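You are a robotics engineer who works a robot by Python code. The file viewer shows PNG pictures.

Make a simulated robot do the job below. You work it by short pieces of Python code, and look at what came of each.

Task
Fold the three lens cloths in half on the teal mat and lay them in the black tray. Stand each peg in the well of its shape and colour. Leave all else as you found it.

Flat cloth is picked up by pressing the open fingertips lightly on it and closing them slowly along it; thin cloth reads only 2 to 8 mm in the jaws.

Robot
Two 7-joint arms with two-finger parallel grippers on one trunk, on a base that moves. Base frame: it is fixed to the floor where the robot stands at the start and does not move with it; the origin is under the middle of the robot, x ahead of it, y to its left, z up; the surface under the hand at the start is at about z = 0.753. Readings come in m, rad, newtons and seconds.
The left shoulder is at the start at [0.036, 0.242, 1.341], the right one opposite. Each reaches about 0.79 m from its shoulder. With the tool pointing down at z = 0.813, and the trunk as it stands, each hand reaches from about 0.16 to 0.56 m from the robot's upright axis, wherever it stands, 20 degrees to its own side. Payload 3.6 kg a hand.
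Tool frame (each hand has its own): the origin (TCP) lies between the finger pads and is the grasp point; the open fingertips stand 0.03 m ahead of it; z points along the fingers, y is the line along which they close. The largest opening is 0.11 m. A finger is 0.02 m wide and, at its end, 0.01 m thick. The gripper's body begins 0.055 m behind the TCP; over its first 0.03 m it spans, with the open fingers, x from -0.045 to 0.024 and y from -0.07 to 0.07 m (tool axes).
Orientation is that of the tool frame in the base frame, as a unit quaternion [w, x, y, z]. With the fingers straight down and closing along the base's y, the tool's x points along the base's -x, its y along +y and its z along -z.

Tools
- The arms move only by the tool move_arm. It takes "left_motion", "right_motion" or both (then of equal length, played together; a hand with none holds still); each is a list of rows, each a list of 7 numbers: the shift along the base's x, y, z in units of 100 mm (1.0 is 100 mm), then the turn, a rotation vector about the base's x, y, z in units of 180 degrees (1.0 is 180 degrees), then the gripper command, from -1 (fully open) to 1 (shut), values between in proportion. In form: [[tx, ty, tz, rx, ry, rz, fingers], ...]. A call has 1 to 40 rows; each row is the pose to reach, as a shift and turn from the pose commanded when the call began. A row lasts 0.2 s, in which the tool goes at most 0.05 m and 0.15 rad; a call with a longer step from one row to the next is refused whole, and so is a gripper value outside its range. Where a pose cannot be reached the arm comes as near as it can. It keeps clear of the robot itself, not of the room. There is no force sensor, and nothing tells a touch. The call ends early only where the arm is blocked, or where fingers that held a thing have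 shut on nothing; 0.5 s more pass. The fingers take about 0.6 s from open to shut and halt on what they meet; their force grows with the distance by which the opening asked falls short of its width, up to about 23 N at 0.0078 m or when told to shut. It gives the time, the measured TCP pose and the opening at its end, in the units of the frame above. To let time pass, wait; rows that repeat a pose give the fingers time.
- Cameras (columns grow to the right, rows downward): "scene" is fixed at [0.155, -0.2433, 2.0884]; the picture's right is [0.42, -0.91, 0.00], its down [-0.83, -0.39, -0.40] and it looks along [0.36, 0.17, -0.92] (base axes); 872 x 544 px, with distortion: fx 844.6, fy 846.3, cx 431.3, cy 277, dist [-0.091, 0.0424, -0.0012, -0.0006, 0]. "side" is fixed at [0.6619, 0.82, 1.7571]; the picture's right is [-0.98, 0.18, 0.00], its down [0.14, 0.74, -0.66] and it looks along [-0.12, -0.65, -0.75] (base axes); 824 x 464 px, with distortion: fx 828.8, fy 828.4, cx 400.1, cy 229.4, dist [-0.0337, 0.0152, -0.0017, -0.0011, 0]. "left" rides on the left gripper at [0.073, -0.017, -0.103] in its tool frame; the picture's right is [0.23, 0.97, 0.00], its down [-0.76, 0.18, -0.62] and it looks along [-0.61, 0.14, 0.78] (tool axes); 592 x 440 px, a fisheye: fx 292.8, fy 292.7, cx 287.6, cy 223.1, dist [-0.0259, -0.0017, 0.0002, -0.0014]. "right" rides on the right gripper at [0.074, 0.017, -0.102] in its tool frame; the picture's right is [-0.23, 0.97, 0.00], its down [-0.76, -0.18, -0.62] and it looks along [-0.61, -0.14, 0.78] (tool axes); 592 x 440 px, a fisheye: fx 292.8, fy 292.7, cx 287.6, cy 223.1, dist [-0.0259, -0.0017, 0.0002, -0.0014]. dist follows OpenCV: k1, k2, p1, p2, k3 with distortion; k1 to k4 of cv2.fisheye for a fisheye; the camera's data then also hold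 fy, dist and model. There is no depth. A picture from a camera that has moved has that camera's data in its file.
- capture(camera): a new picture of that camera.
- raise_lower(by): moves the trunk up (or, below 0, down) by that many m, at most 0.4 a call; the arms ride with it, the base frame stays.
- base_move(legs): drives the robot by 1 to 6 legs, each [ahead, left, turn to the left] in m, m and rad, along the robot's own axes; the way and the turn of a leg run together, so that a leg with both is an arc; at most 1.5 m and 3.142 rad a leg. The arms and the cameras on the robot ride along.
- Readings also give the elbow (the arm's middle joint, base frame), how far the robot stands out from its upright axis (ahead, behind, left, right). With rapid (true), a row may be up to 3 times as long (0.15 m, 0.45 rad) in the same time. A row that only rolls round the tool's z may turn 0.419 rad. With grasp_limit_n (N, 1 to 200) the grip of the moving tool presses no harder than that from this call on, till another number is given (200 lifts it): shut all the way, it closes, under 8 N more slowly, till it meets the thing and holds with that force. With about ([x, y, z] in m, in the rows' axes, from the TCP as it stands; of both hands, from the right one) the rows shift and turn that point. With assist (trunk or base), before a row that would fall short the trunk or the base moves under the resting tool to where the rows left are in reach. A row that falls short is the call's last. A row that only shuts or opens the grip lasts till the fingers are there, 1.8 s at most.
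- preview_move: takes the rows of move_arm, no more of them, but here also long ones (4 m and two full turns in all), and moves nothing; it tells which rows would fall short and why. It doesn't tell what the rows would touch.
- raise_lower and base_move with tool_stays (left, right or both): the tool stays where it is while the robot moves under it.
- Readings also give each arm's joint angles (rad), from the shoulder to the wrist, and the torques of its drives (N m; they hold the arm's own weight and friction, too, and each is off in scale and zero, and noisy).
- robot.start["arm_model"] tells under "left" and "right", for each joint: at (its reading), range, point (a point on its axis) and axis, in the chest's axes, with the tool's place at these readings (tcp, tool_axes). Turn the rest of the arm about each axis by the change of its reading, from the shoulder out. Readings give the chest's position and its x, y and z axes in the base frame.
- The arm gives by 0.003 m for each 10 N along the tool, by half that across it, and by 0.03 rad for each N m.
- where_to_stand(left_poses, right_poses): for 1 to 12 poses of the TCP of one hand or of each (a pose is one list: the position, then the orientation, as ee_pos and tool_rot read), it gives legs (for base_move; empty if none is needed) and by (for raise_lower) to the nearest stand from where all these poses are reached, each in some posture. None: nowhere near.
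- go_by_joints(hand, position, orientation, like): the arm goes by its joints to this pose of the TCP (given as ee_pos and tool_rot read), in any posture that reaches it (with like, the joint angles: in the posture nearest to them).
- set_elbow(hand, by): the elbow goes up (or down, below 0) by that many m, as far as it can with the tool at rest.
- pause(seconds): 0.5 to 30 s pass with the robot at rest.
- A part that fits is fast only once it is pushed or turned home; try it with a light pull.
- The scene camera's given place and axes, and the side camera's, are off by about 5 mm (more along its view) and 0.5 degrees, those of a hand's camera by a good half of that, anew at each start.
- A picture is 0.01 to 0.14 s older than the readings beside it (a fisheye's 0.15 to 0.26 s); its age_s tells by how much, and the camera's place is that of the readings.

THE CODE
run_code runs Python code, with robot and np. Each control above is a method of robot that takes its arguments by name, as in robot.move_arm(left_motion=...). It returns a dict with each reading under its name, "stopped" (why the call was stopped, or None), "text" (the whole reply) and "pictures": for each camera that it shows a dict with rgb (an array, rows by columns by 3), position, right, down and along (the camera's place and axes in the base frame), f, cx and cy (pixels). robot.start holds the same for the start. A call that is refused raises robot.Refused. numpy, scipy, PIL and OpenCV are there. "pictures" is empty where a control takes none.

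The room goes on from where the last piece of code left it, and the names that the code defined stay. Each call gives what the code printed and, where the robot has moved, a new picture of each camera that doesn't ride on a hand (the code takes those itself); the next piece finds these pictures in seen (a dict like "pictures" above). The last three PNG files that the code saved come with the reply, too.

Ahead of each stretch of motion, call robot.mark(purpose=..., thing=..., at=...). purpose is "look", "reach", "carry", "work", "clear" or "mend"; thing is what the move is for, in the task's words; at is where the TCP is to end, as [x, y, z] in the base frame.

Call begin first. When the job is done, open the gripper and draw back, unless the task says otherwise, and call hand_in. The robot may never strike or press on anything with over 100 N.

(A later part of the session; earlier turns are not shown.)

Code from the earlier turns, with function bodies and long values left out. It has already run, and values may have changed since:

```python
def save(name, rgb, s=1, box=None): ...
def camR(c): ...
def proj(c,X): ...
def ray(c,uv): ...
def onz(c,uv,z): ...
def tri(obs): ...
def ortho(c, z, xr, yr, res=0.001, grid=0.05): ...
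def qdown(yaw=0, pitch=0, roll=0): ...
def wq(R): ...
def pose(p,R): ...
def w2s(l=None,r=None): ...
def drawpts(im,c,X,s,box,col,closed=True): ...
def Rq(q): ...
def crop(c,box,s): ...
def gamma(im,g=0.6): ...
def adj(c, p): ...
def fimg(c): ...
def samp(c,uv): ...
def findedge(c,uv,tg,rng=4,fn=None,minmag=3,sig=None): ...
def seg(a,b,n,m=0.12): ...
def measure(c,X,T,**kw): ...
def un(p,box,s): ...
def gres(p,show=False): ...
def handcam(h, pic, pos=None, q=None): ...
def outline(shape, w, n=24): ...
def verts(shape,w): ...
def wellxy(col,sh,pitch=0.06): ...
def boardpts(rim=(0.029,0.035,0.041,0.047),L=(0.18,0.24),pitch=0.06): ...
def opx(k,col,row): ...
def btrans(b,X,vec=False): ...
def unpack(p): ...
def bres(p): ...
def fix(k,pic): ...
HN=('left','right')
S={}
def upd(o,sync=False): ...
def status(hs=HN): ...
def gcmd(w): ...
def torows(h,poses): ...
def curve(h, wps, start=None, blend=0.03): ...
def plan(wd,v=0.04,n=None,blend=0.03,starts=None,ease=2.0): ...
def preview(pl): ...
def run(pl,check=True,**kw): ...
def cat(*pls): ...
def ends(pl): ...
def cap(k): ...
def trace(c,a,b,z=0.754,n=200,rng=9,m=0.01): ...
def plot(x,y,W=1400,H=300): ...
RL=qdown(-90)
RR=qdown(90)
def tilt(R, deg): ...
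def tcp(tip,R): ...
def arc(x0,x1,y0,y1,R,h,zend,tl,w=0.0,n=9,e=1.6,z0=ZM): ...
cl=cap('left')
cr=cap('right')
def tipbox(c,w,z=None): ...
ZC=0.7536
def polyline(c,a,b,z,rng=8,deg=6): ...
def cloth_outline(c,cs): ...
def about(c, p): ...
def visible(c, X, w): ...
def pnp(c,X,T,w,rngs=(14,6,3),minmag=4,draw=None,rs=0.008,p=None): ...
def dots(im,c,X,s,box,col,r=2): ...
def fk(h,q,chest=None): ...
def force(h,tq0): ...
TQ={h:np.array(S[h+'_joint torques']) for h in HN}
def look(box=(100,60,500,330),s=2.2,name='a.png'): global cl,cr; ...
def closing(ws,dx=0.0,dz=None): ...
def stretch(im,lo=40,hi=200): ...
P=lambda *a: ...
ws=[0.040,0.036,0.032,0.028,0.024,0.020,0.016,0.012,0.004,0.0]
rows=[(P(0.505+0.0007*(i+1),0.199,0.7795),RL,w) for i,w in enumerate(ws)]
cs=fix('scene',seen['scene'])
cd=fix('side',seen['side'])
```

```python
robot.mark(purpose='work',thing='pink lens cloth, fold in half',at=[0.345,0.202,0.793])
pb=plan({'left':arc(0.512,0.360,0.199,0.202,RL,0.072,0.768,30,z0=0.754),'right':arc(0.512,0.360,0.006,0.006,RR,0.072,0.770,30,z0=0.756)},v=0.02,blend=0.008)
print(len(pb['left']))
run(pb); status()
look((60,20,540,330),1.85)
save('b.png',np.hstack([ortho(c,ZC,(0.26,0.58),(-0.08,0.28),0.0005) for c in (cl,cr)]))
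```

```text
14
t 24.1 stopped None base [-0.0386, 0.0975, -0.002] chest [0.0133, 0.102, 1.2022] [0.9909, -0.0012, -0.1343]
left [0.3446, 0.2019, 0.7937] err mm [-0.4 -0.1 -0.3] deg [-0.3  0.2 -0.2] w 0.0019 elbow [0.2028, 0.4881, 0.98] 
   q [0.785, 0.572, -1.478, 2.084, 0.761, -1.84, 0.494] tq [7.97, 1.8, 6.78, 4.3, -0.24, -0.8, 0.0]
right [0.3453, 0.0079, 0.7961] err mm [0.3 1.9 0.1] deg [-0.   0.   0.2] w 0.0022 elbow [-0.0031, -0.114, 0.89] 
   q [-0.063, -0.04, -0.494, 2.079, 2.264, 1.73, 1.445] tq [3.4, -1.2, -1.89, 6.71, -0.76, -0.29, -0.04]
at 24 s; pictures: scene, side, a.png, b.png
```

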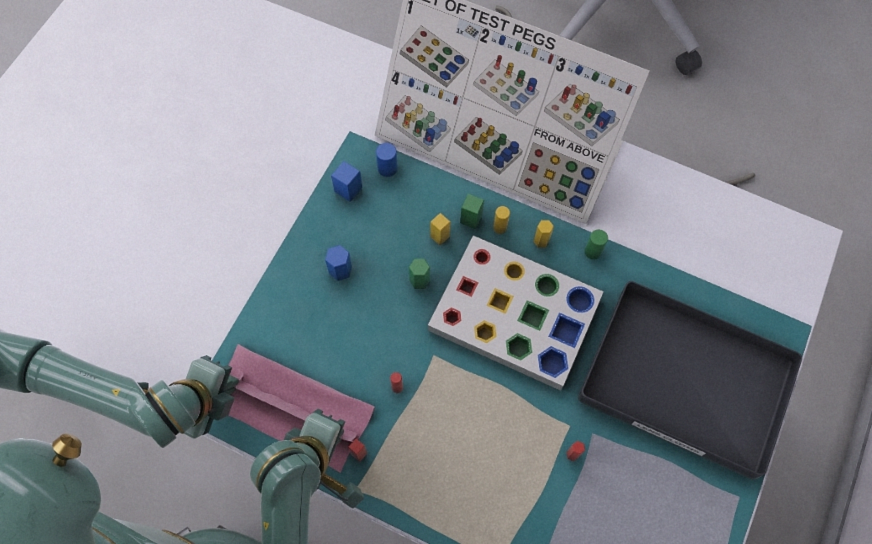

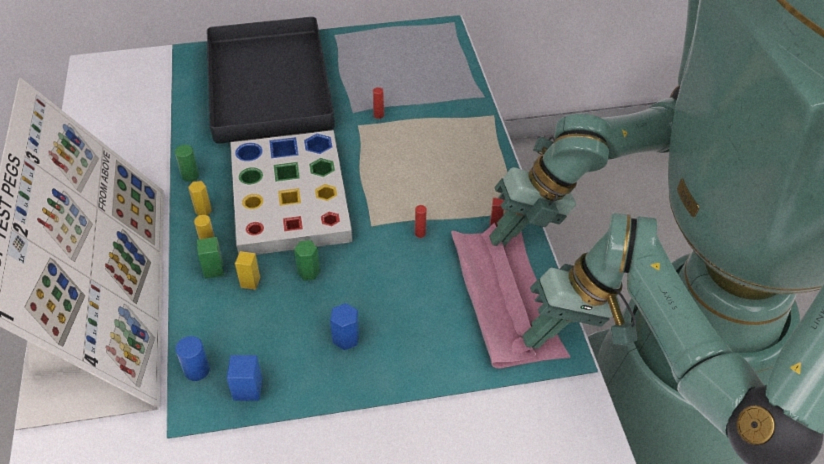

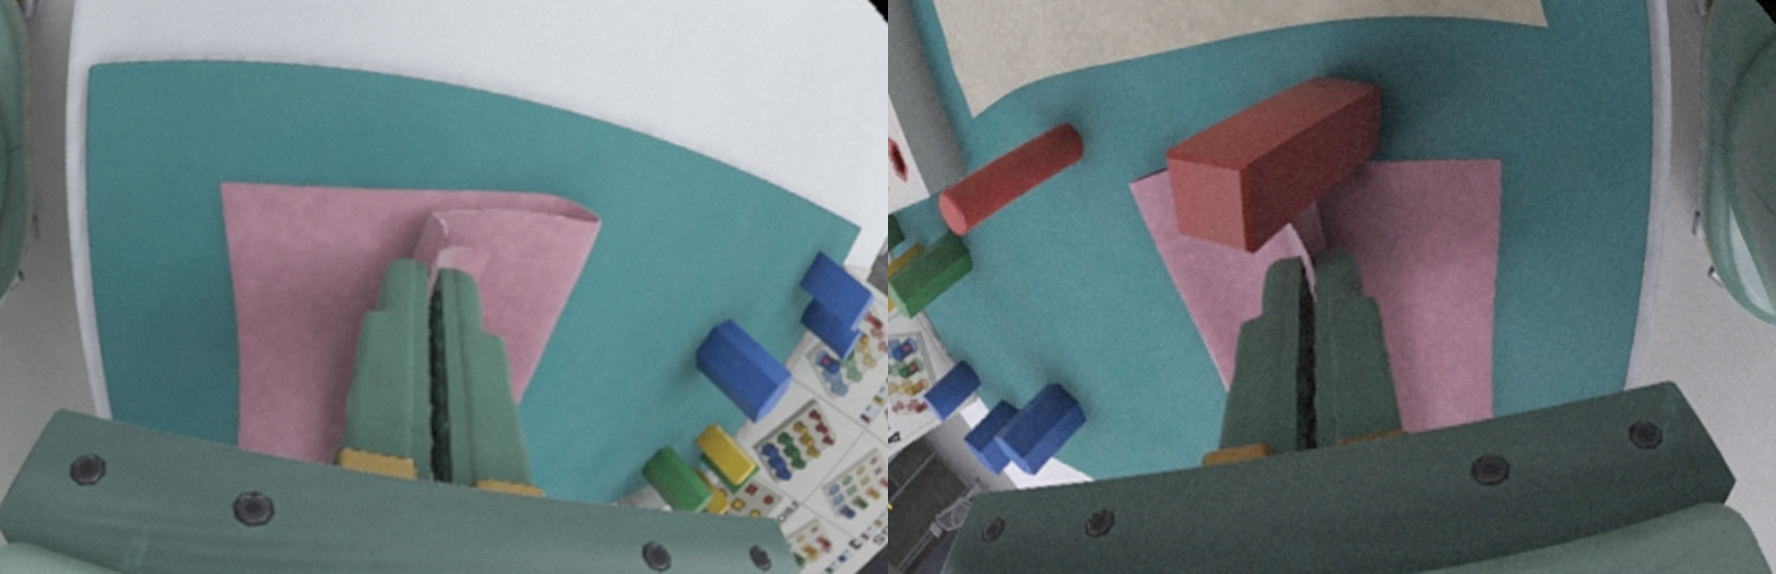

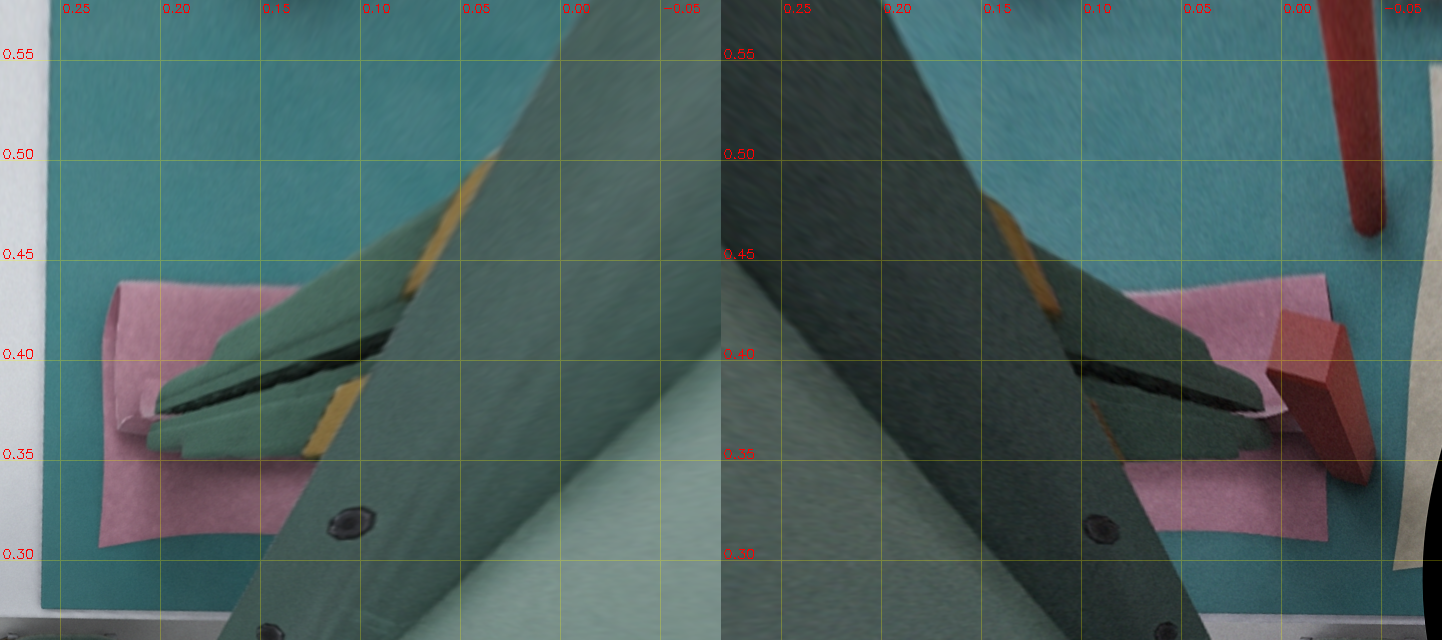

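```python
def TP(h,x,y,z,tl,w):
    R=tilt(RL if h=='left' else RR,tl); return (tcp([x,y,z],R),R,w)
robot.mark(purpose='work',thing='pink lens cloth, lay the edge down',at=[0.335,0.202,0.797])
pl=plan({'left':[TP('left',0.340,0.202,0.768,12,0.036)],'right':[TP('right',0.340,0.006,0.770,12,0.036)]},n=5)
run(pl); status()
look((160,40,440,260),3.2)
```

```text
t 25.6 stopped None base [-0.0386, 0.0975, -0.002] chest [0.0132, 0.1018, 1.202] [0.9909, -0.0012, -0.1344]
left [0.3344, 0.2021, 0.7972] err mm [ 0.6  0.1 -0.1] deg [-0.3 -0.1  0.1] w 0.036 elbow [0.22, 0.4831, 0.991] 
   q [0.846, 0.553, -1.381, 2.026, 1.211, -1.913, 0.429] tq [9.28, -0.93, 7.41, 4.23, -0.03, -0.09, 0.11]
right [0.3339, 0.0061, 0.7996] err mm [0.1 0.1 0.3] deg [-0.2 -0.4 -0.2] w 0.036 elbow [0.048, -0.1129, 0.8881] 
   q [0.103, -0.044, -0.478, 2.025, 2.143, 2.297, 1.152] tq [6.28, -2.01, -2.71, 6.6, -0.14, 0.11, -0.11]
at 26 s; pictures: scene, side, a.png
```

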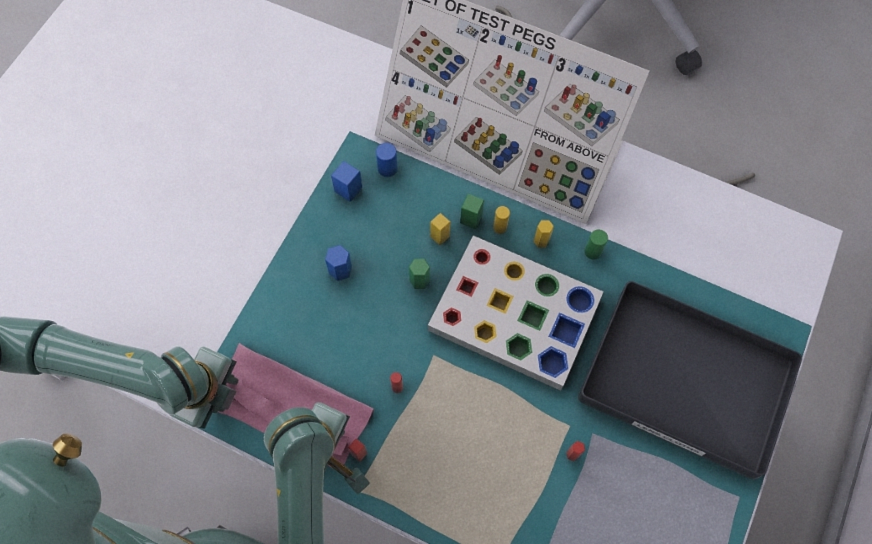

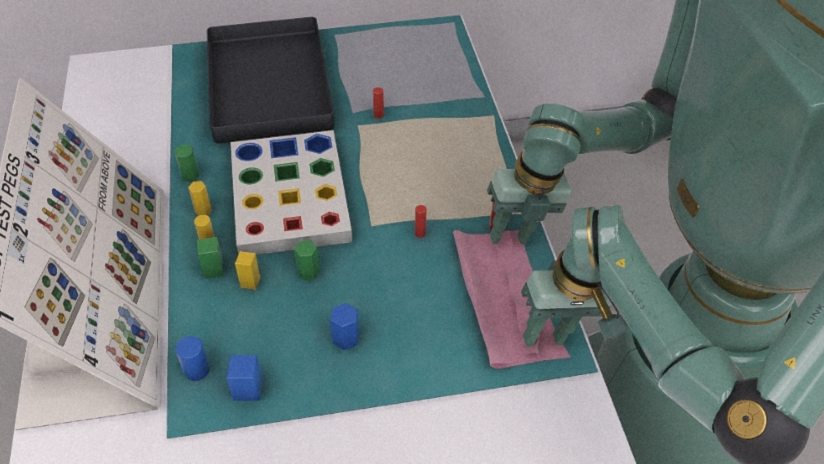

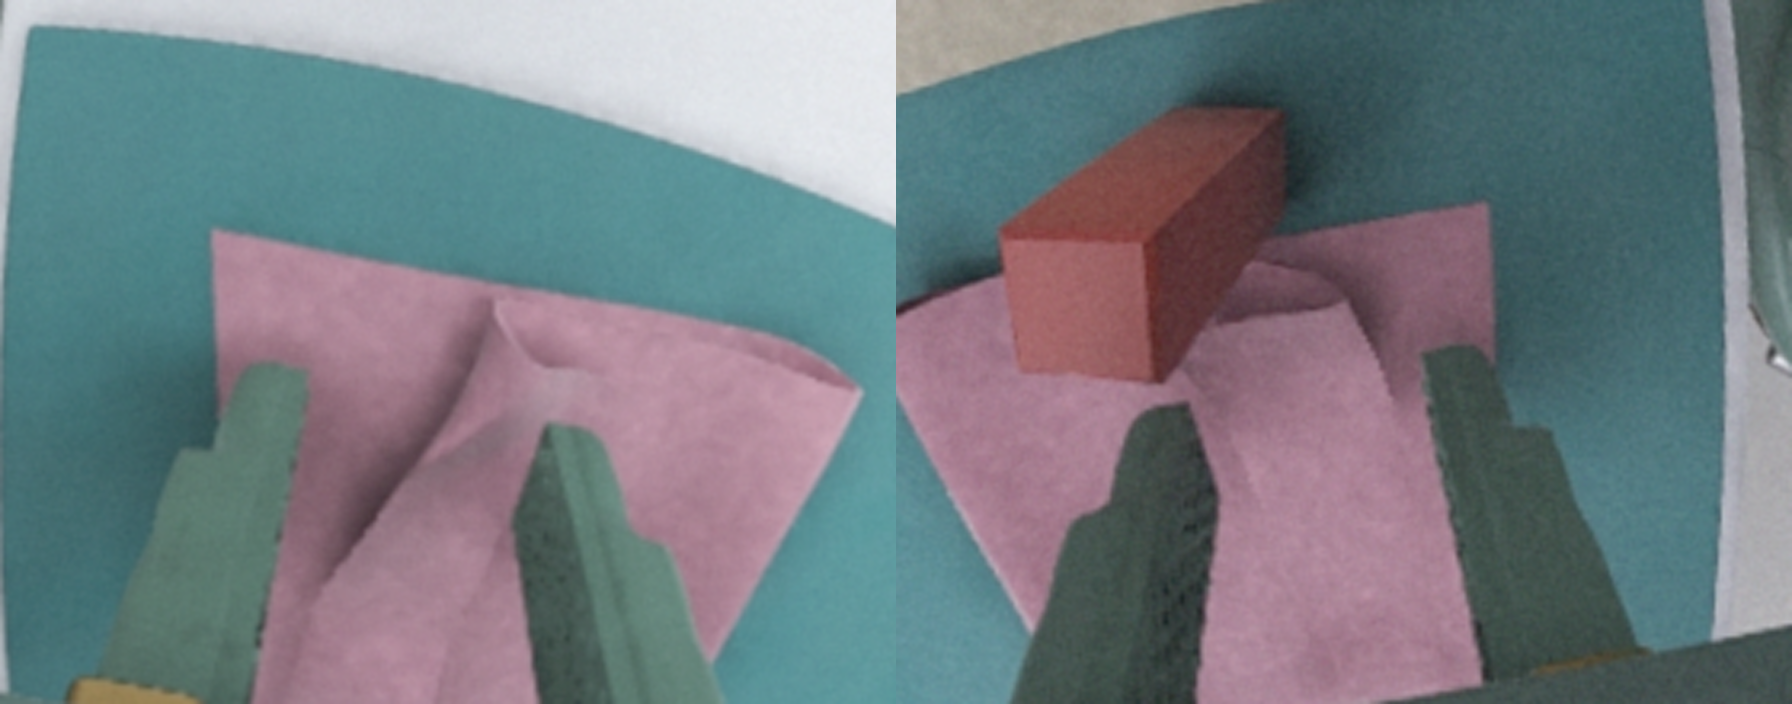

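```python
cs=fix('scene',seen['scene']); cd=fix('side',seen['side'])
save('a.png',np.vstack([stretch(ortho(c,0.758,(0.28,0.46),(-0.06,0.26),0.00022,0.02),30,200) for c in (cl,cr)]))
save('b.png',np.vstack([stretch(ortho(c,0.758,(0.28,0.46),(-0.06,0.26),0.00025,0.02),30,200) for c in (cs,cd)]))
```

```text
at 26 s; pictures: a.png, b.png
```

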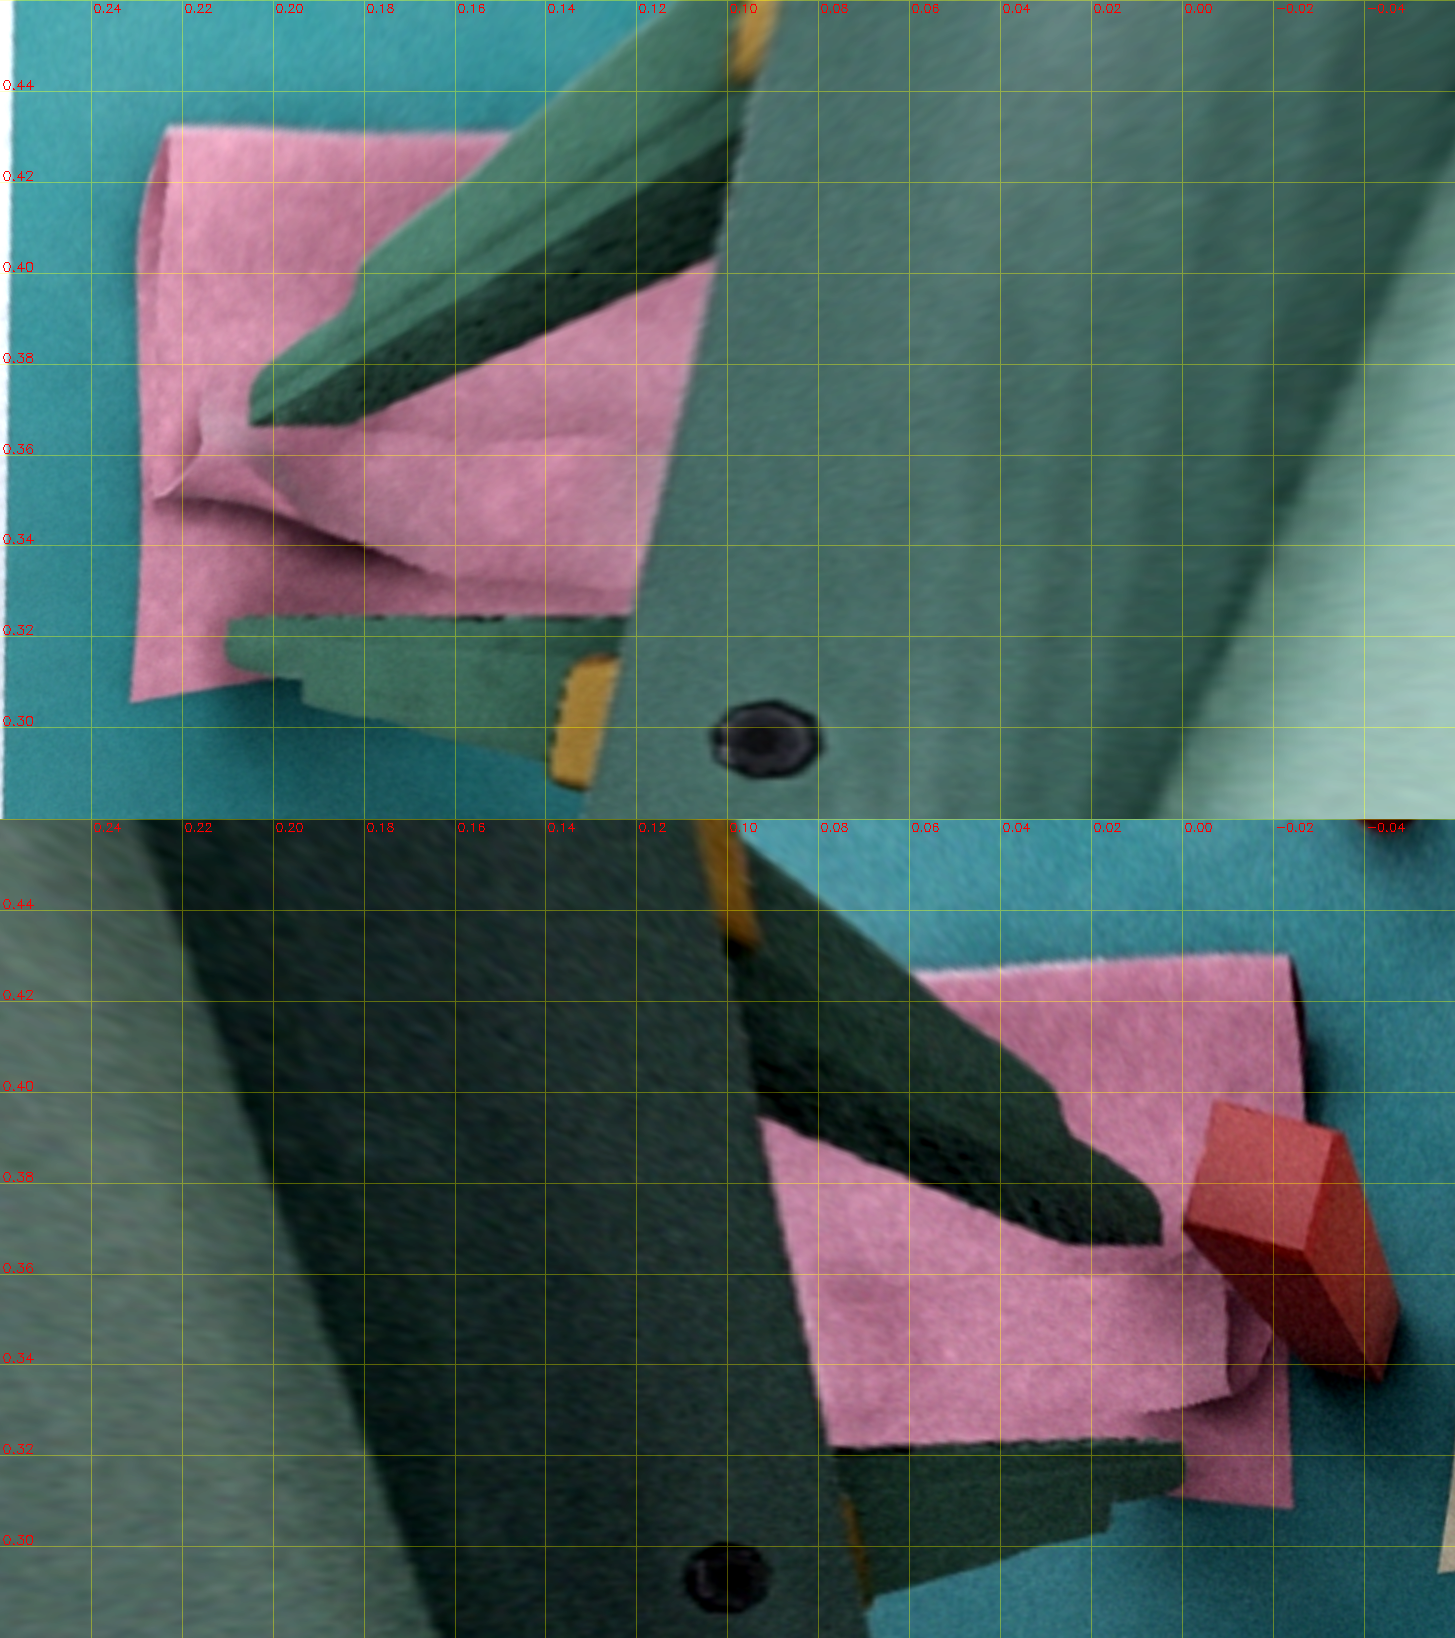

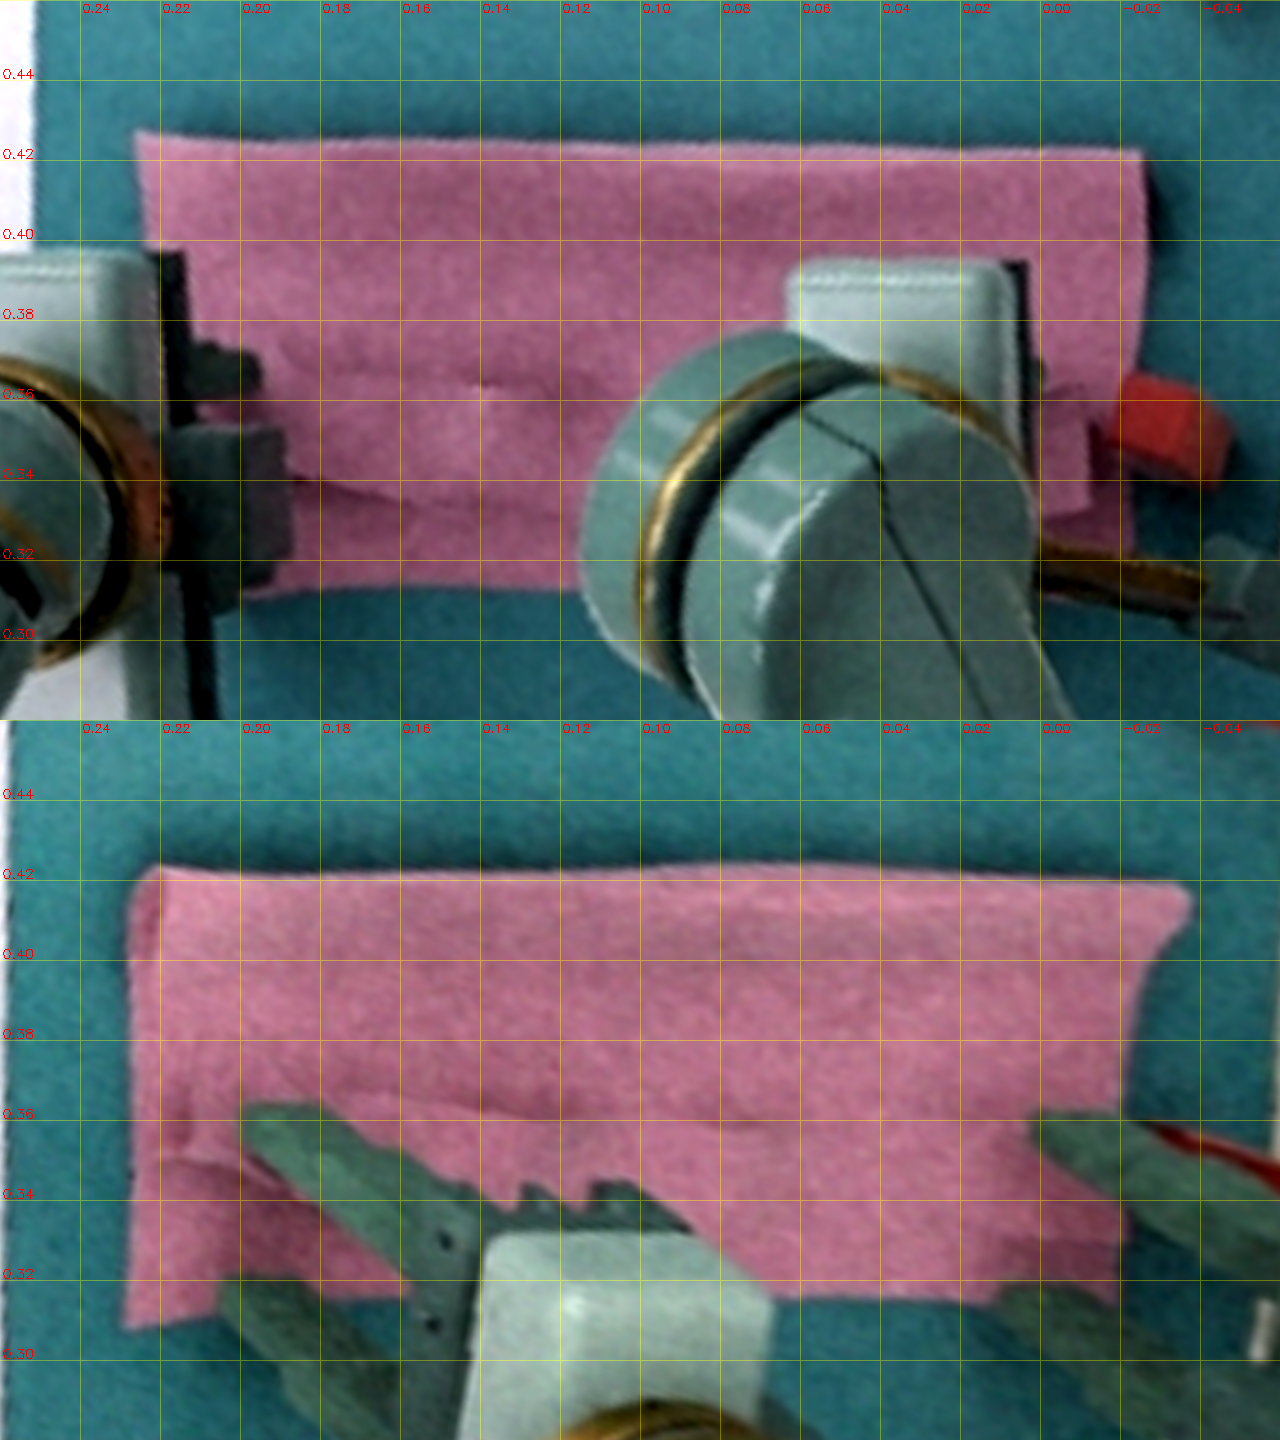

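```python
robot.mark(purpose='work',thing='pink lens cloth, smooth the edge flat',at=[0.29,0.192,0.791])
TQ={h:np.array(S[h+'_joint torques']) for h in HN}
pl=plan({'left':[TP('left',0.335,0.194,0.770,-6,0.036),TP('left',0.333,0.192,0.7612,-10,0.036)],'right':[TP('right',0.333,0.011,0.772,-6,0.036),TP('right',0.330,0.012,0.7637,-10,0.036)]},v=0.03,blend=0.005)
p2=plan({'left':[TP('left',0.313,0.192,0.7612,-10,0.036)],'right':[TP('right',0.310,0.012,0.7637,-10,0.036)]},n=4,starts=ends(pl))
run(cat(pl,p2)); status()
for h in HN: print(h,np.round(force(h,TQ[h]),1))
look((160,40,440,260),3.2)
save('b.png',np.vstack([stretch(ortho(c,0.758,(0.26,0.45),(-0.06,0.26),0.00025,0.02),30,200) for c in (cl,cr)]))
```

```text
t 27.8 stopped None base [-0.0386, 0.0975, -0.002] chest [0.0133, 0.1019, 1.2019] [0.9909, -0.0012, -0.1344]
left [0.3181, 0.1921, 0.7899] err mm [-0.1  0.1 -0.8] deg [ 0.2 -0.2  0.1] w 0.036 elbow [0.2442, 0.4598, 0.9992] 
   q [0.925, 0.473, -1.361, 1.815, 1.676, -1.972, 0.351] tq [10.17, -0.78, 7.3, 4.44, 0.39, 0.02, 0.12]
right [0.3154, 0.0124, 0.7927] err mm [ 0.2  0.4 -0.5] deg [-0.2 -0.2  0.3] w 0.036 elbow [0.1321, -0.1651, 0.9041] 
   q [0.386, 0.134, -0.653, 1.827, 2.229, 2.88, 1.025] tq [8.78, -0.93, -0.43, 6.09, 0.05, 0.37, -0.03]
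left [ 0.6 -1.1 -2.8]
right [-3.2  2.9 -2.6]
at 28 s; pictures: scene, side, a.png, b.png
```

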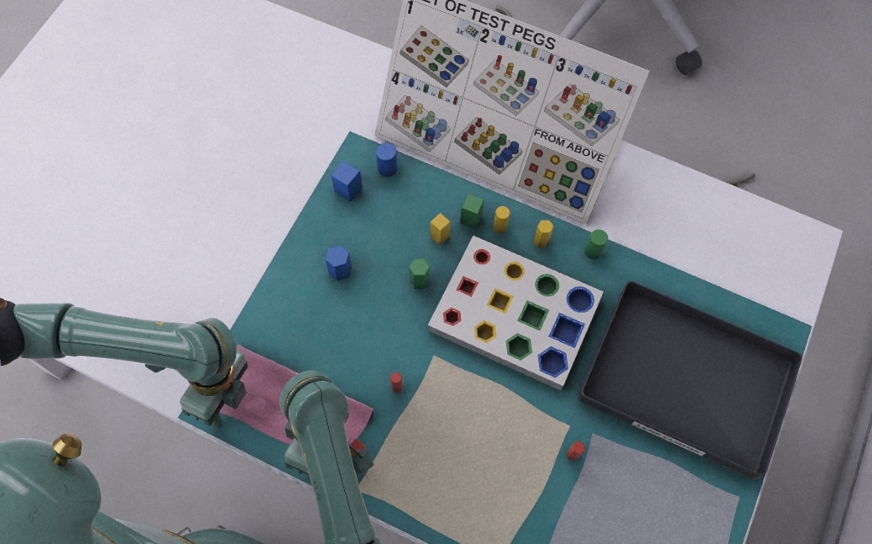

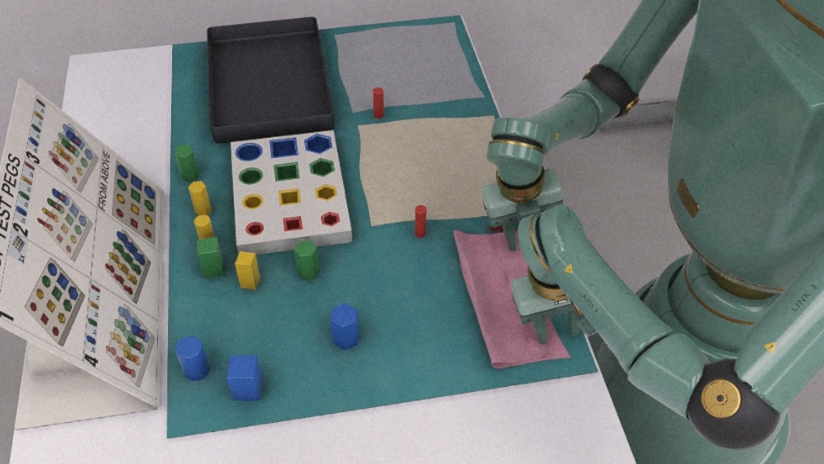

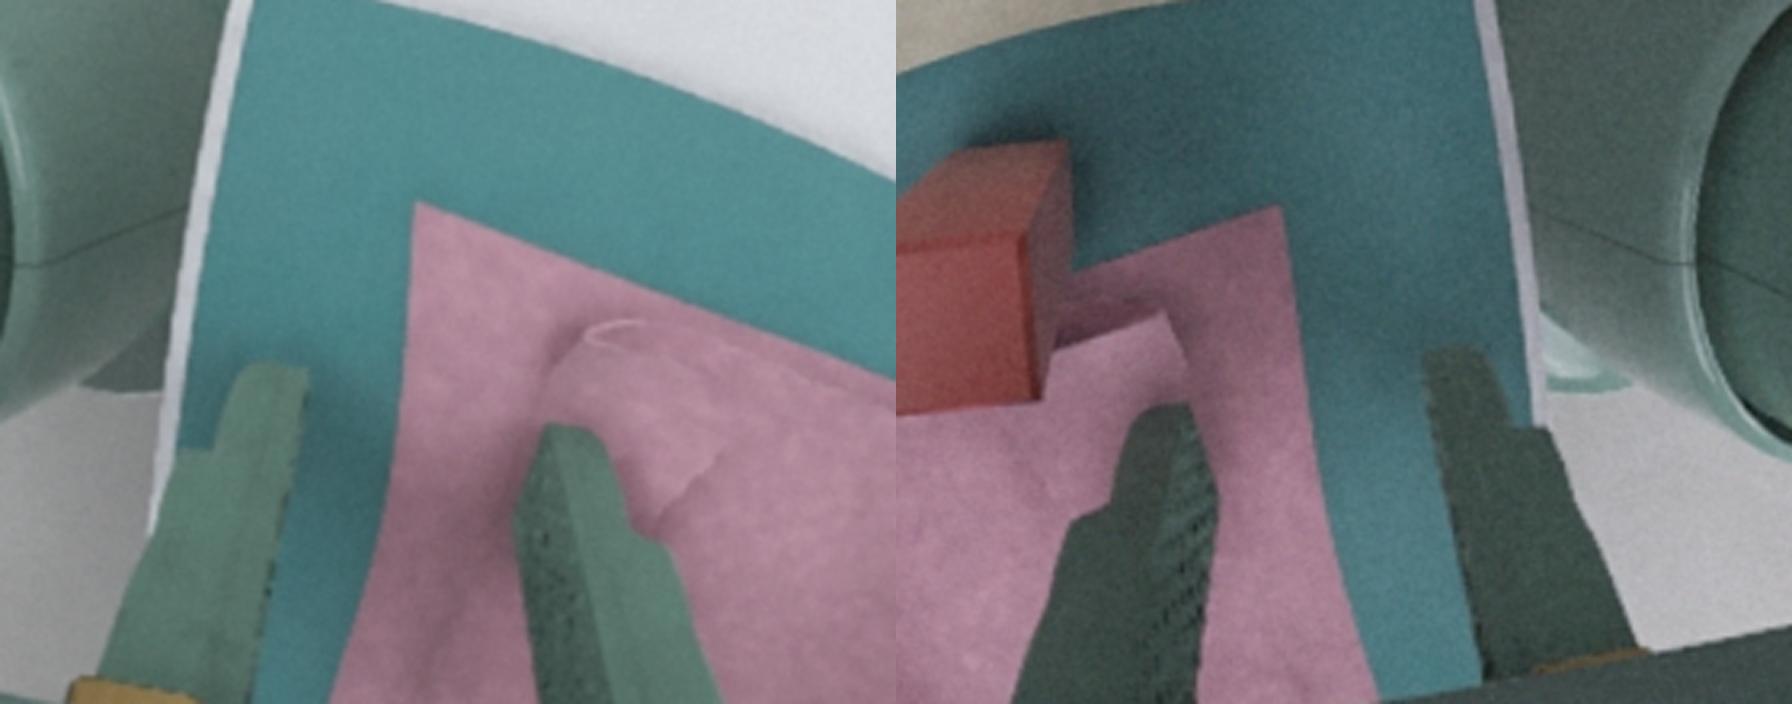

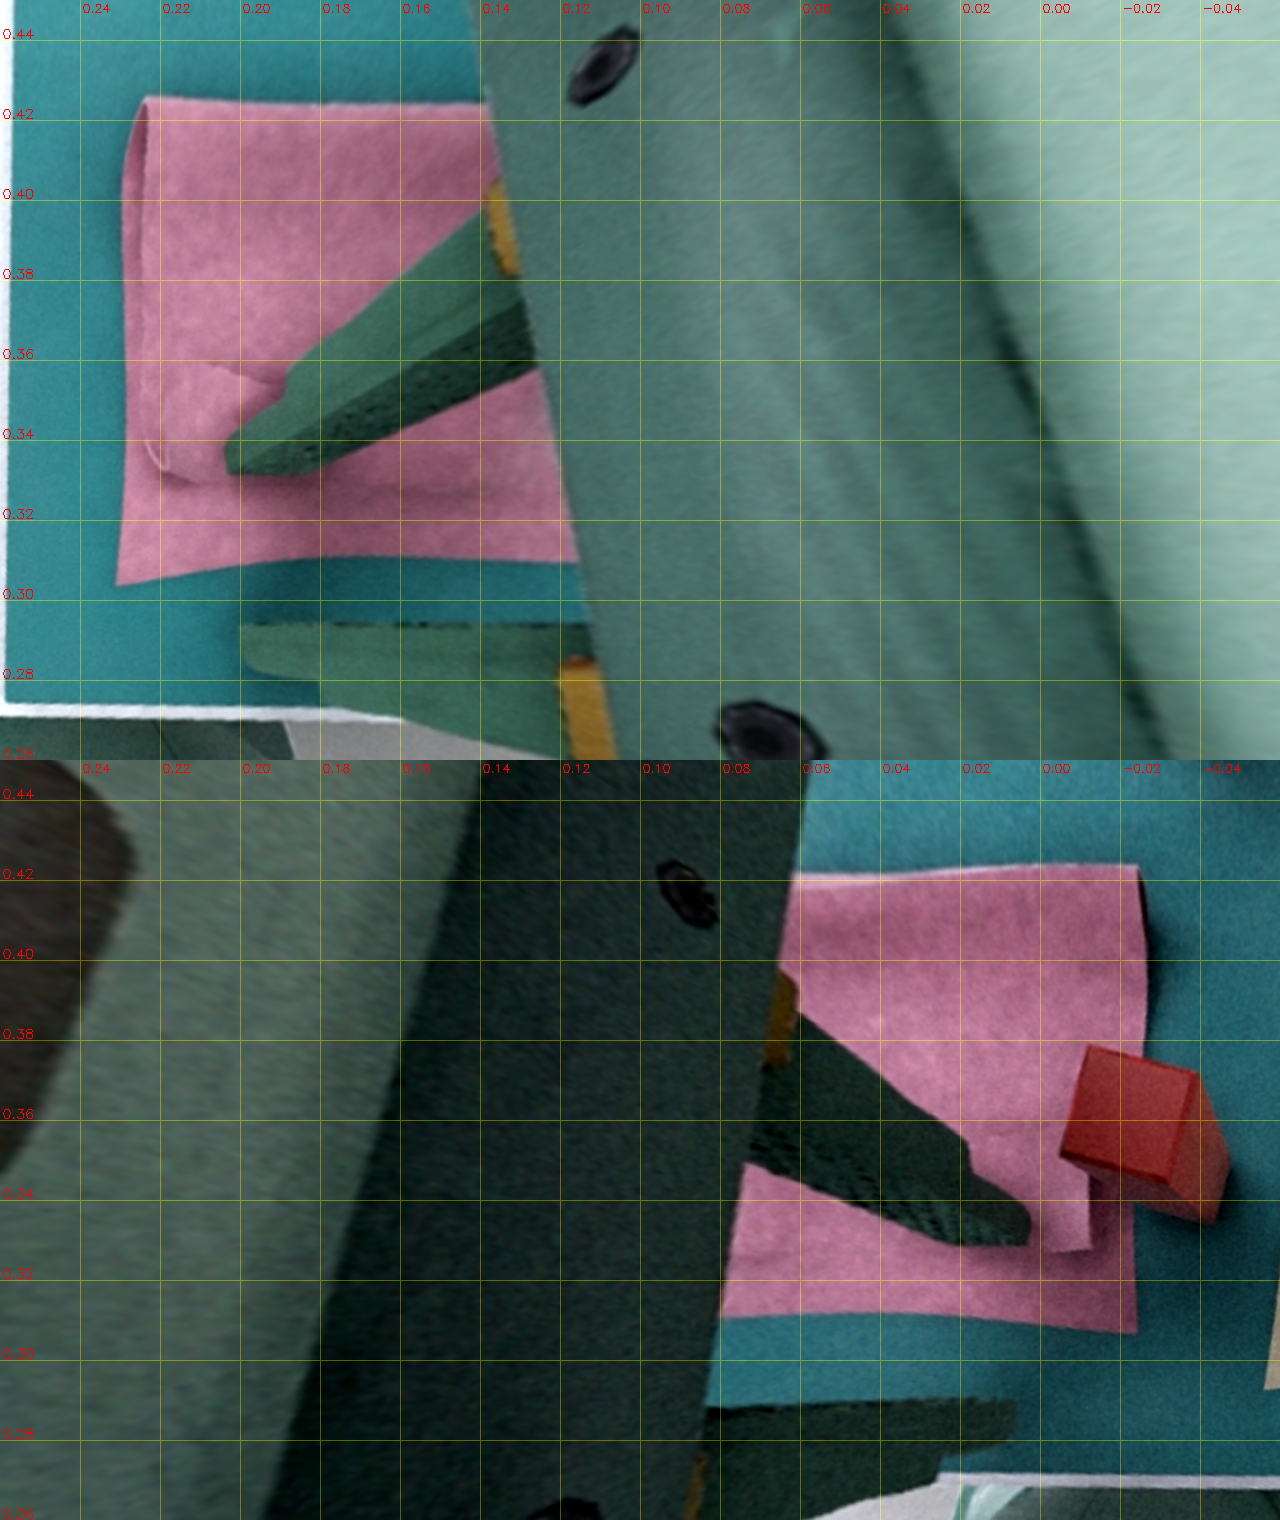

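```python
robot.mark(purpose='mend',thing='pink lens cloth, turned-back edge',at=[0.324,0.192,0.784])
pl=plan({'left':[TP('left',0.314,0.192,0.772,-7,0.044),TP('left',0.322,0.192,0.770,-5,0.05),TP('left',0.321,0.192,0.7545,-5,0.05)],
         'right':[TP('right',0.312,0.012,0.775,-7,0.044),TP('right',0.322,0.012,0.773,-5,0.05),TP('right',0.321,0.012,0.757,-5,0.05)]},v=0.012,blend=0.005)
print(len(pl['left']))
run(pl); status()
for h in HN: print(h,np.round(force(h,TQ[h]),1))
look((160,40,440,260),3.2)
```

```text
6
t 29.3 stopped None base [-0.0387, 0.0975, -0.002] chest [0.0116, 0.1019, 1.2025] [0.9911, -0.0012, -0.1328]
left [0.3237, 0.1924, 0.7876] err mm [0.1 0.4 3.2] deg [ 0.1 -0.4  0.2] w 0.0499 elbow [0.2393, 0.4631, 0.997] 
   q [0.906, 0.483, -1.365, 1.848, 1.557, -1.941, 0.354] tq [7.34, -0.81, 4.31, 2.98, 0.47, 0.45, 0.04]
right [0.324, 0.0124, 0.7891] err mm [0.4 0.4 2.2] deg [-0.2 -0.5  0.1] w 0.0499 elbow [0.1152, -0.151, 0.8981] 
   q [0.323, 0.086, -0.595, 1.847, 2.224, 2.71, 1.079] tq [6.15, -1.14, -1.47, 4.73, 0.14, 0.26, -0.07]
left [1.2 1.  7.9]
right [-3.1  0.1  5.9]
at 29 s; pictures: scene, side, a.png
```

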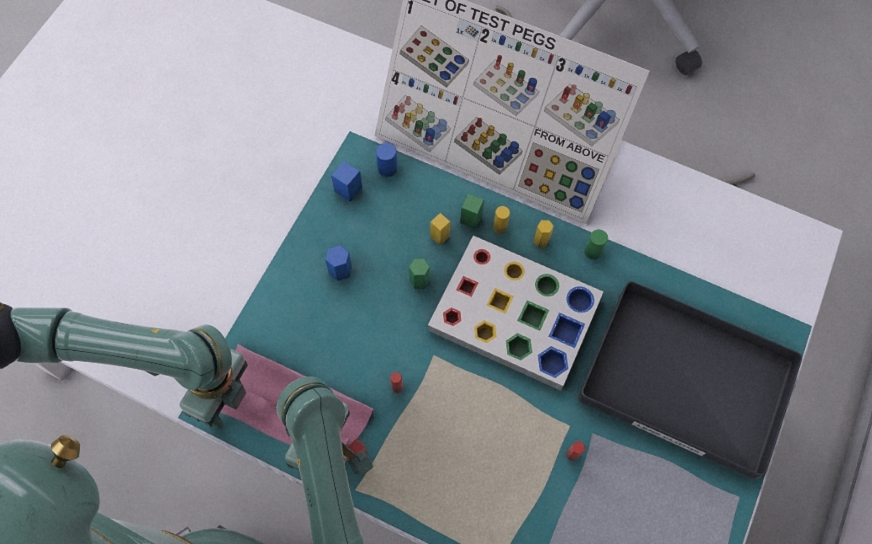

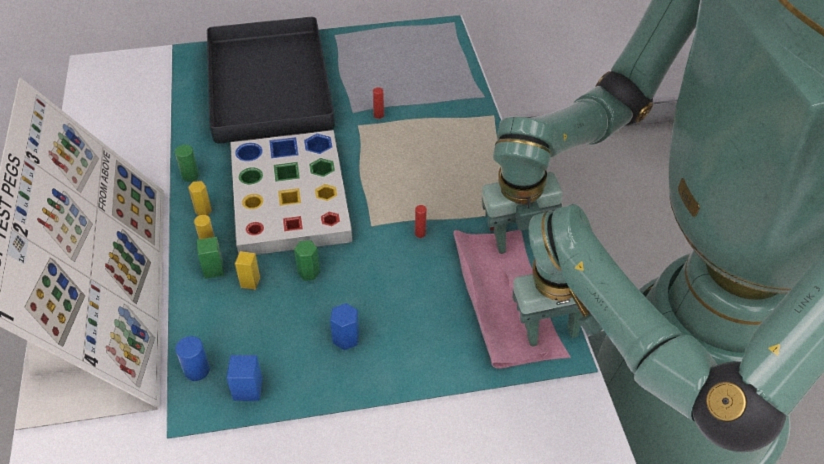

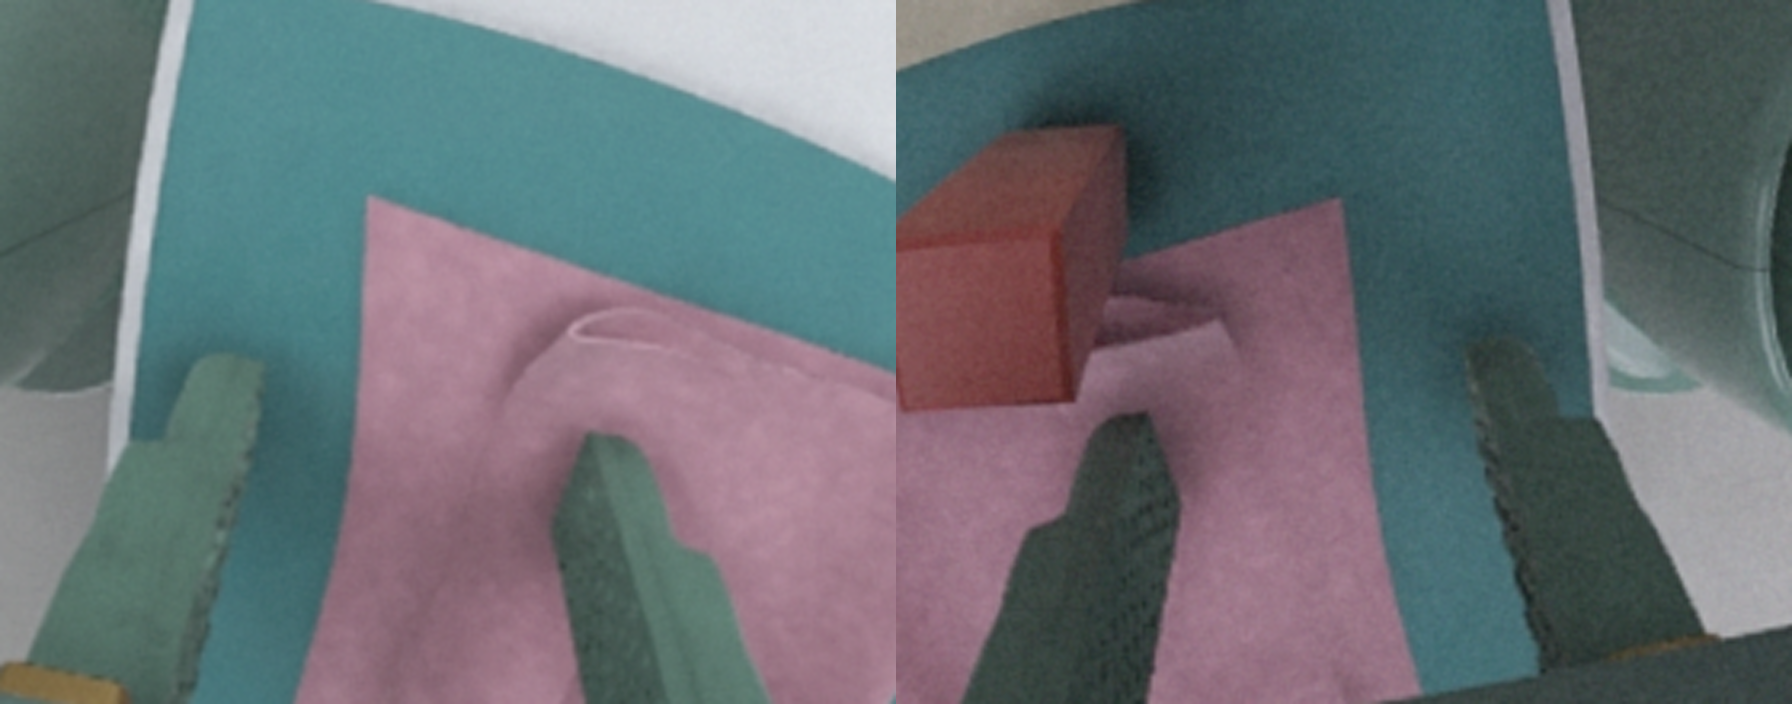

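```python
pl=plan({'left':[TP('left',0.301,0.192,0.7555,-5,0.05)],'right':[TP('right',0.301,0.012,0.757,-5,0.05)]},n=5)
run(pl); status()
for h in HN: print(h,np.round(force(h,TQ[h]),1))
look((160,40,440,260),3.2)
save('b.png',np.vstack([stretch(ortho(c,0.756,(0.26,0.45),(-0.06,0.26),0.00025,0.02),30,200) for c in (cl,cr)]))
```

```text
t 30.7 stopped None base [-0.0386, 0.0975, -0.002] chest [0.0129, 0.1017, 1.2023] [0.991, -0.0012, -0.134]
left [0.3059, 0.1915, 0.7879] err mm [ 2.3 -0.5  2.5] deg [-0.  -0.8 -0. ] w 0.0505 elbow [0.2342, 0.4679, 0.9941] 
   q [0.89, 0.501, -1.388, 1.915, 1.538, -1.948, 0.408] tq [7.22, -0.66, 4.29, 3.59, 1.0, 0.23, 0.17]
right [0.3054, 0.0124, 0.7889] err mm [1.8 0.4 2. ] deg [-0.2 -1.   0.3] w 0.0505 elbow [0.1, -0.1559, 0.894] 
   q [0.276, 0.106, -0.621, 1.916, 2.196, 2.73, 1.089] tq [3.83, -0.42, -1.84, 4.09, 0.38, 0.82, -0.04]
left [ 3.6 -0.5  4.8]
right [1.6 1.9 6.6]
at 31 s; pictures: scene, side, a.png, b.png
```

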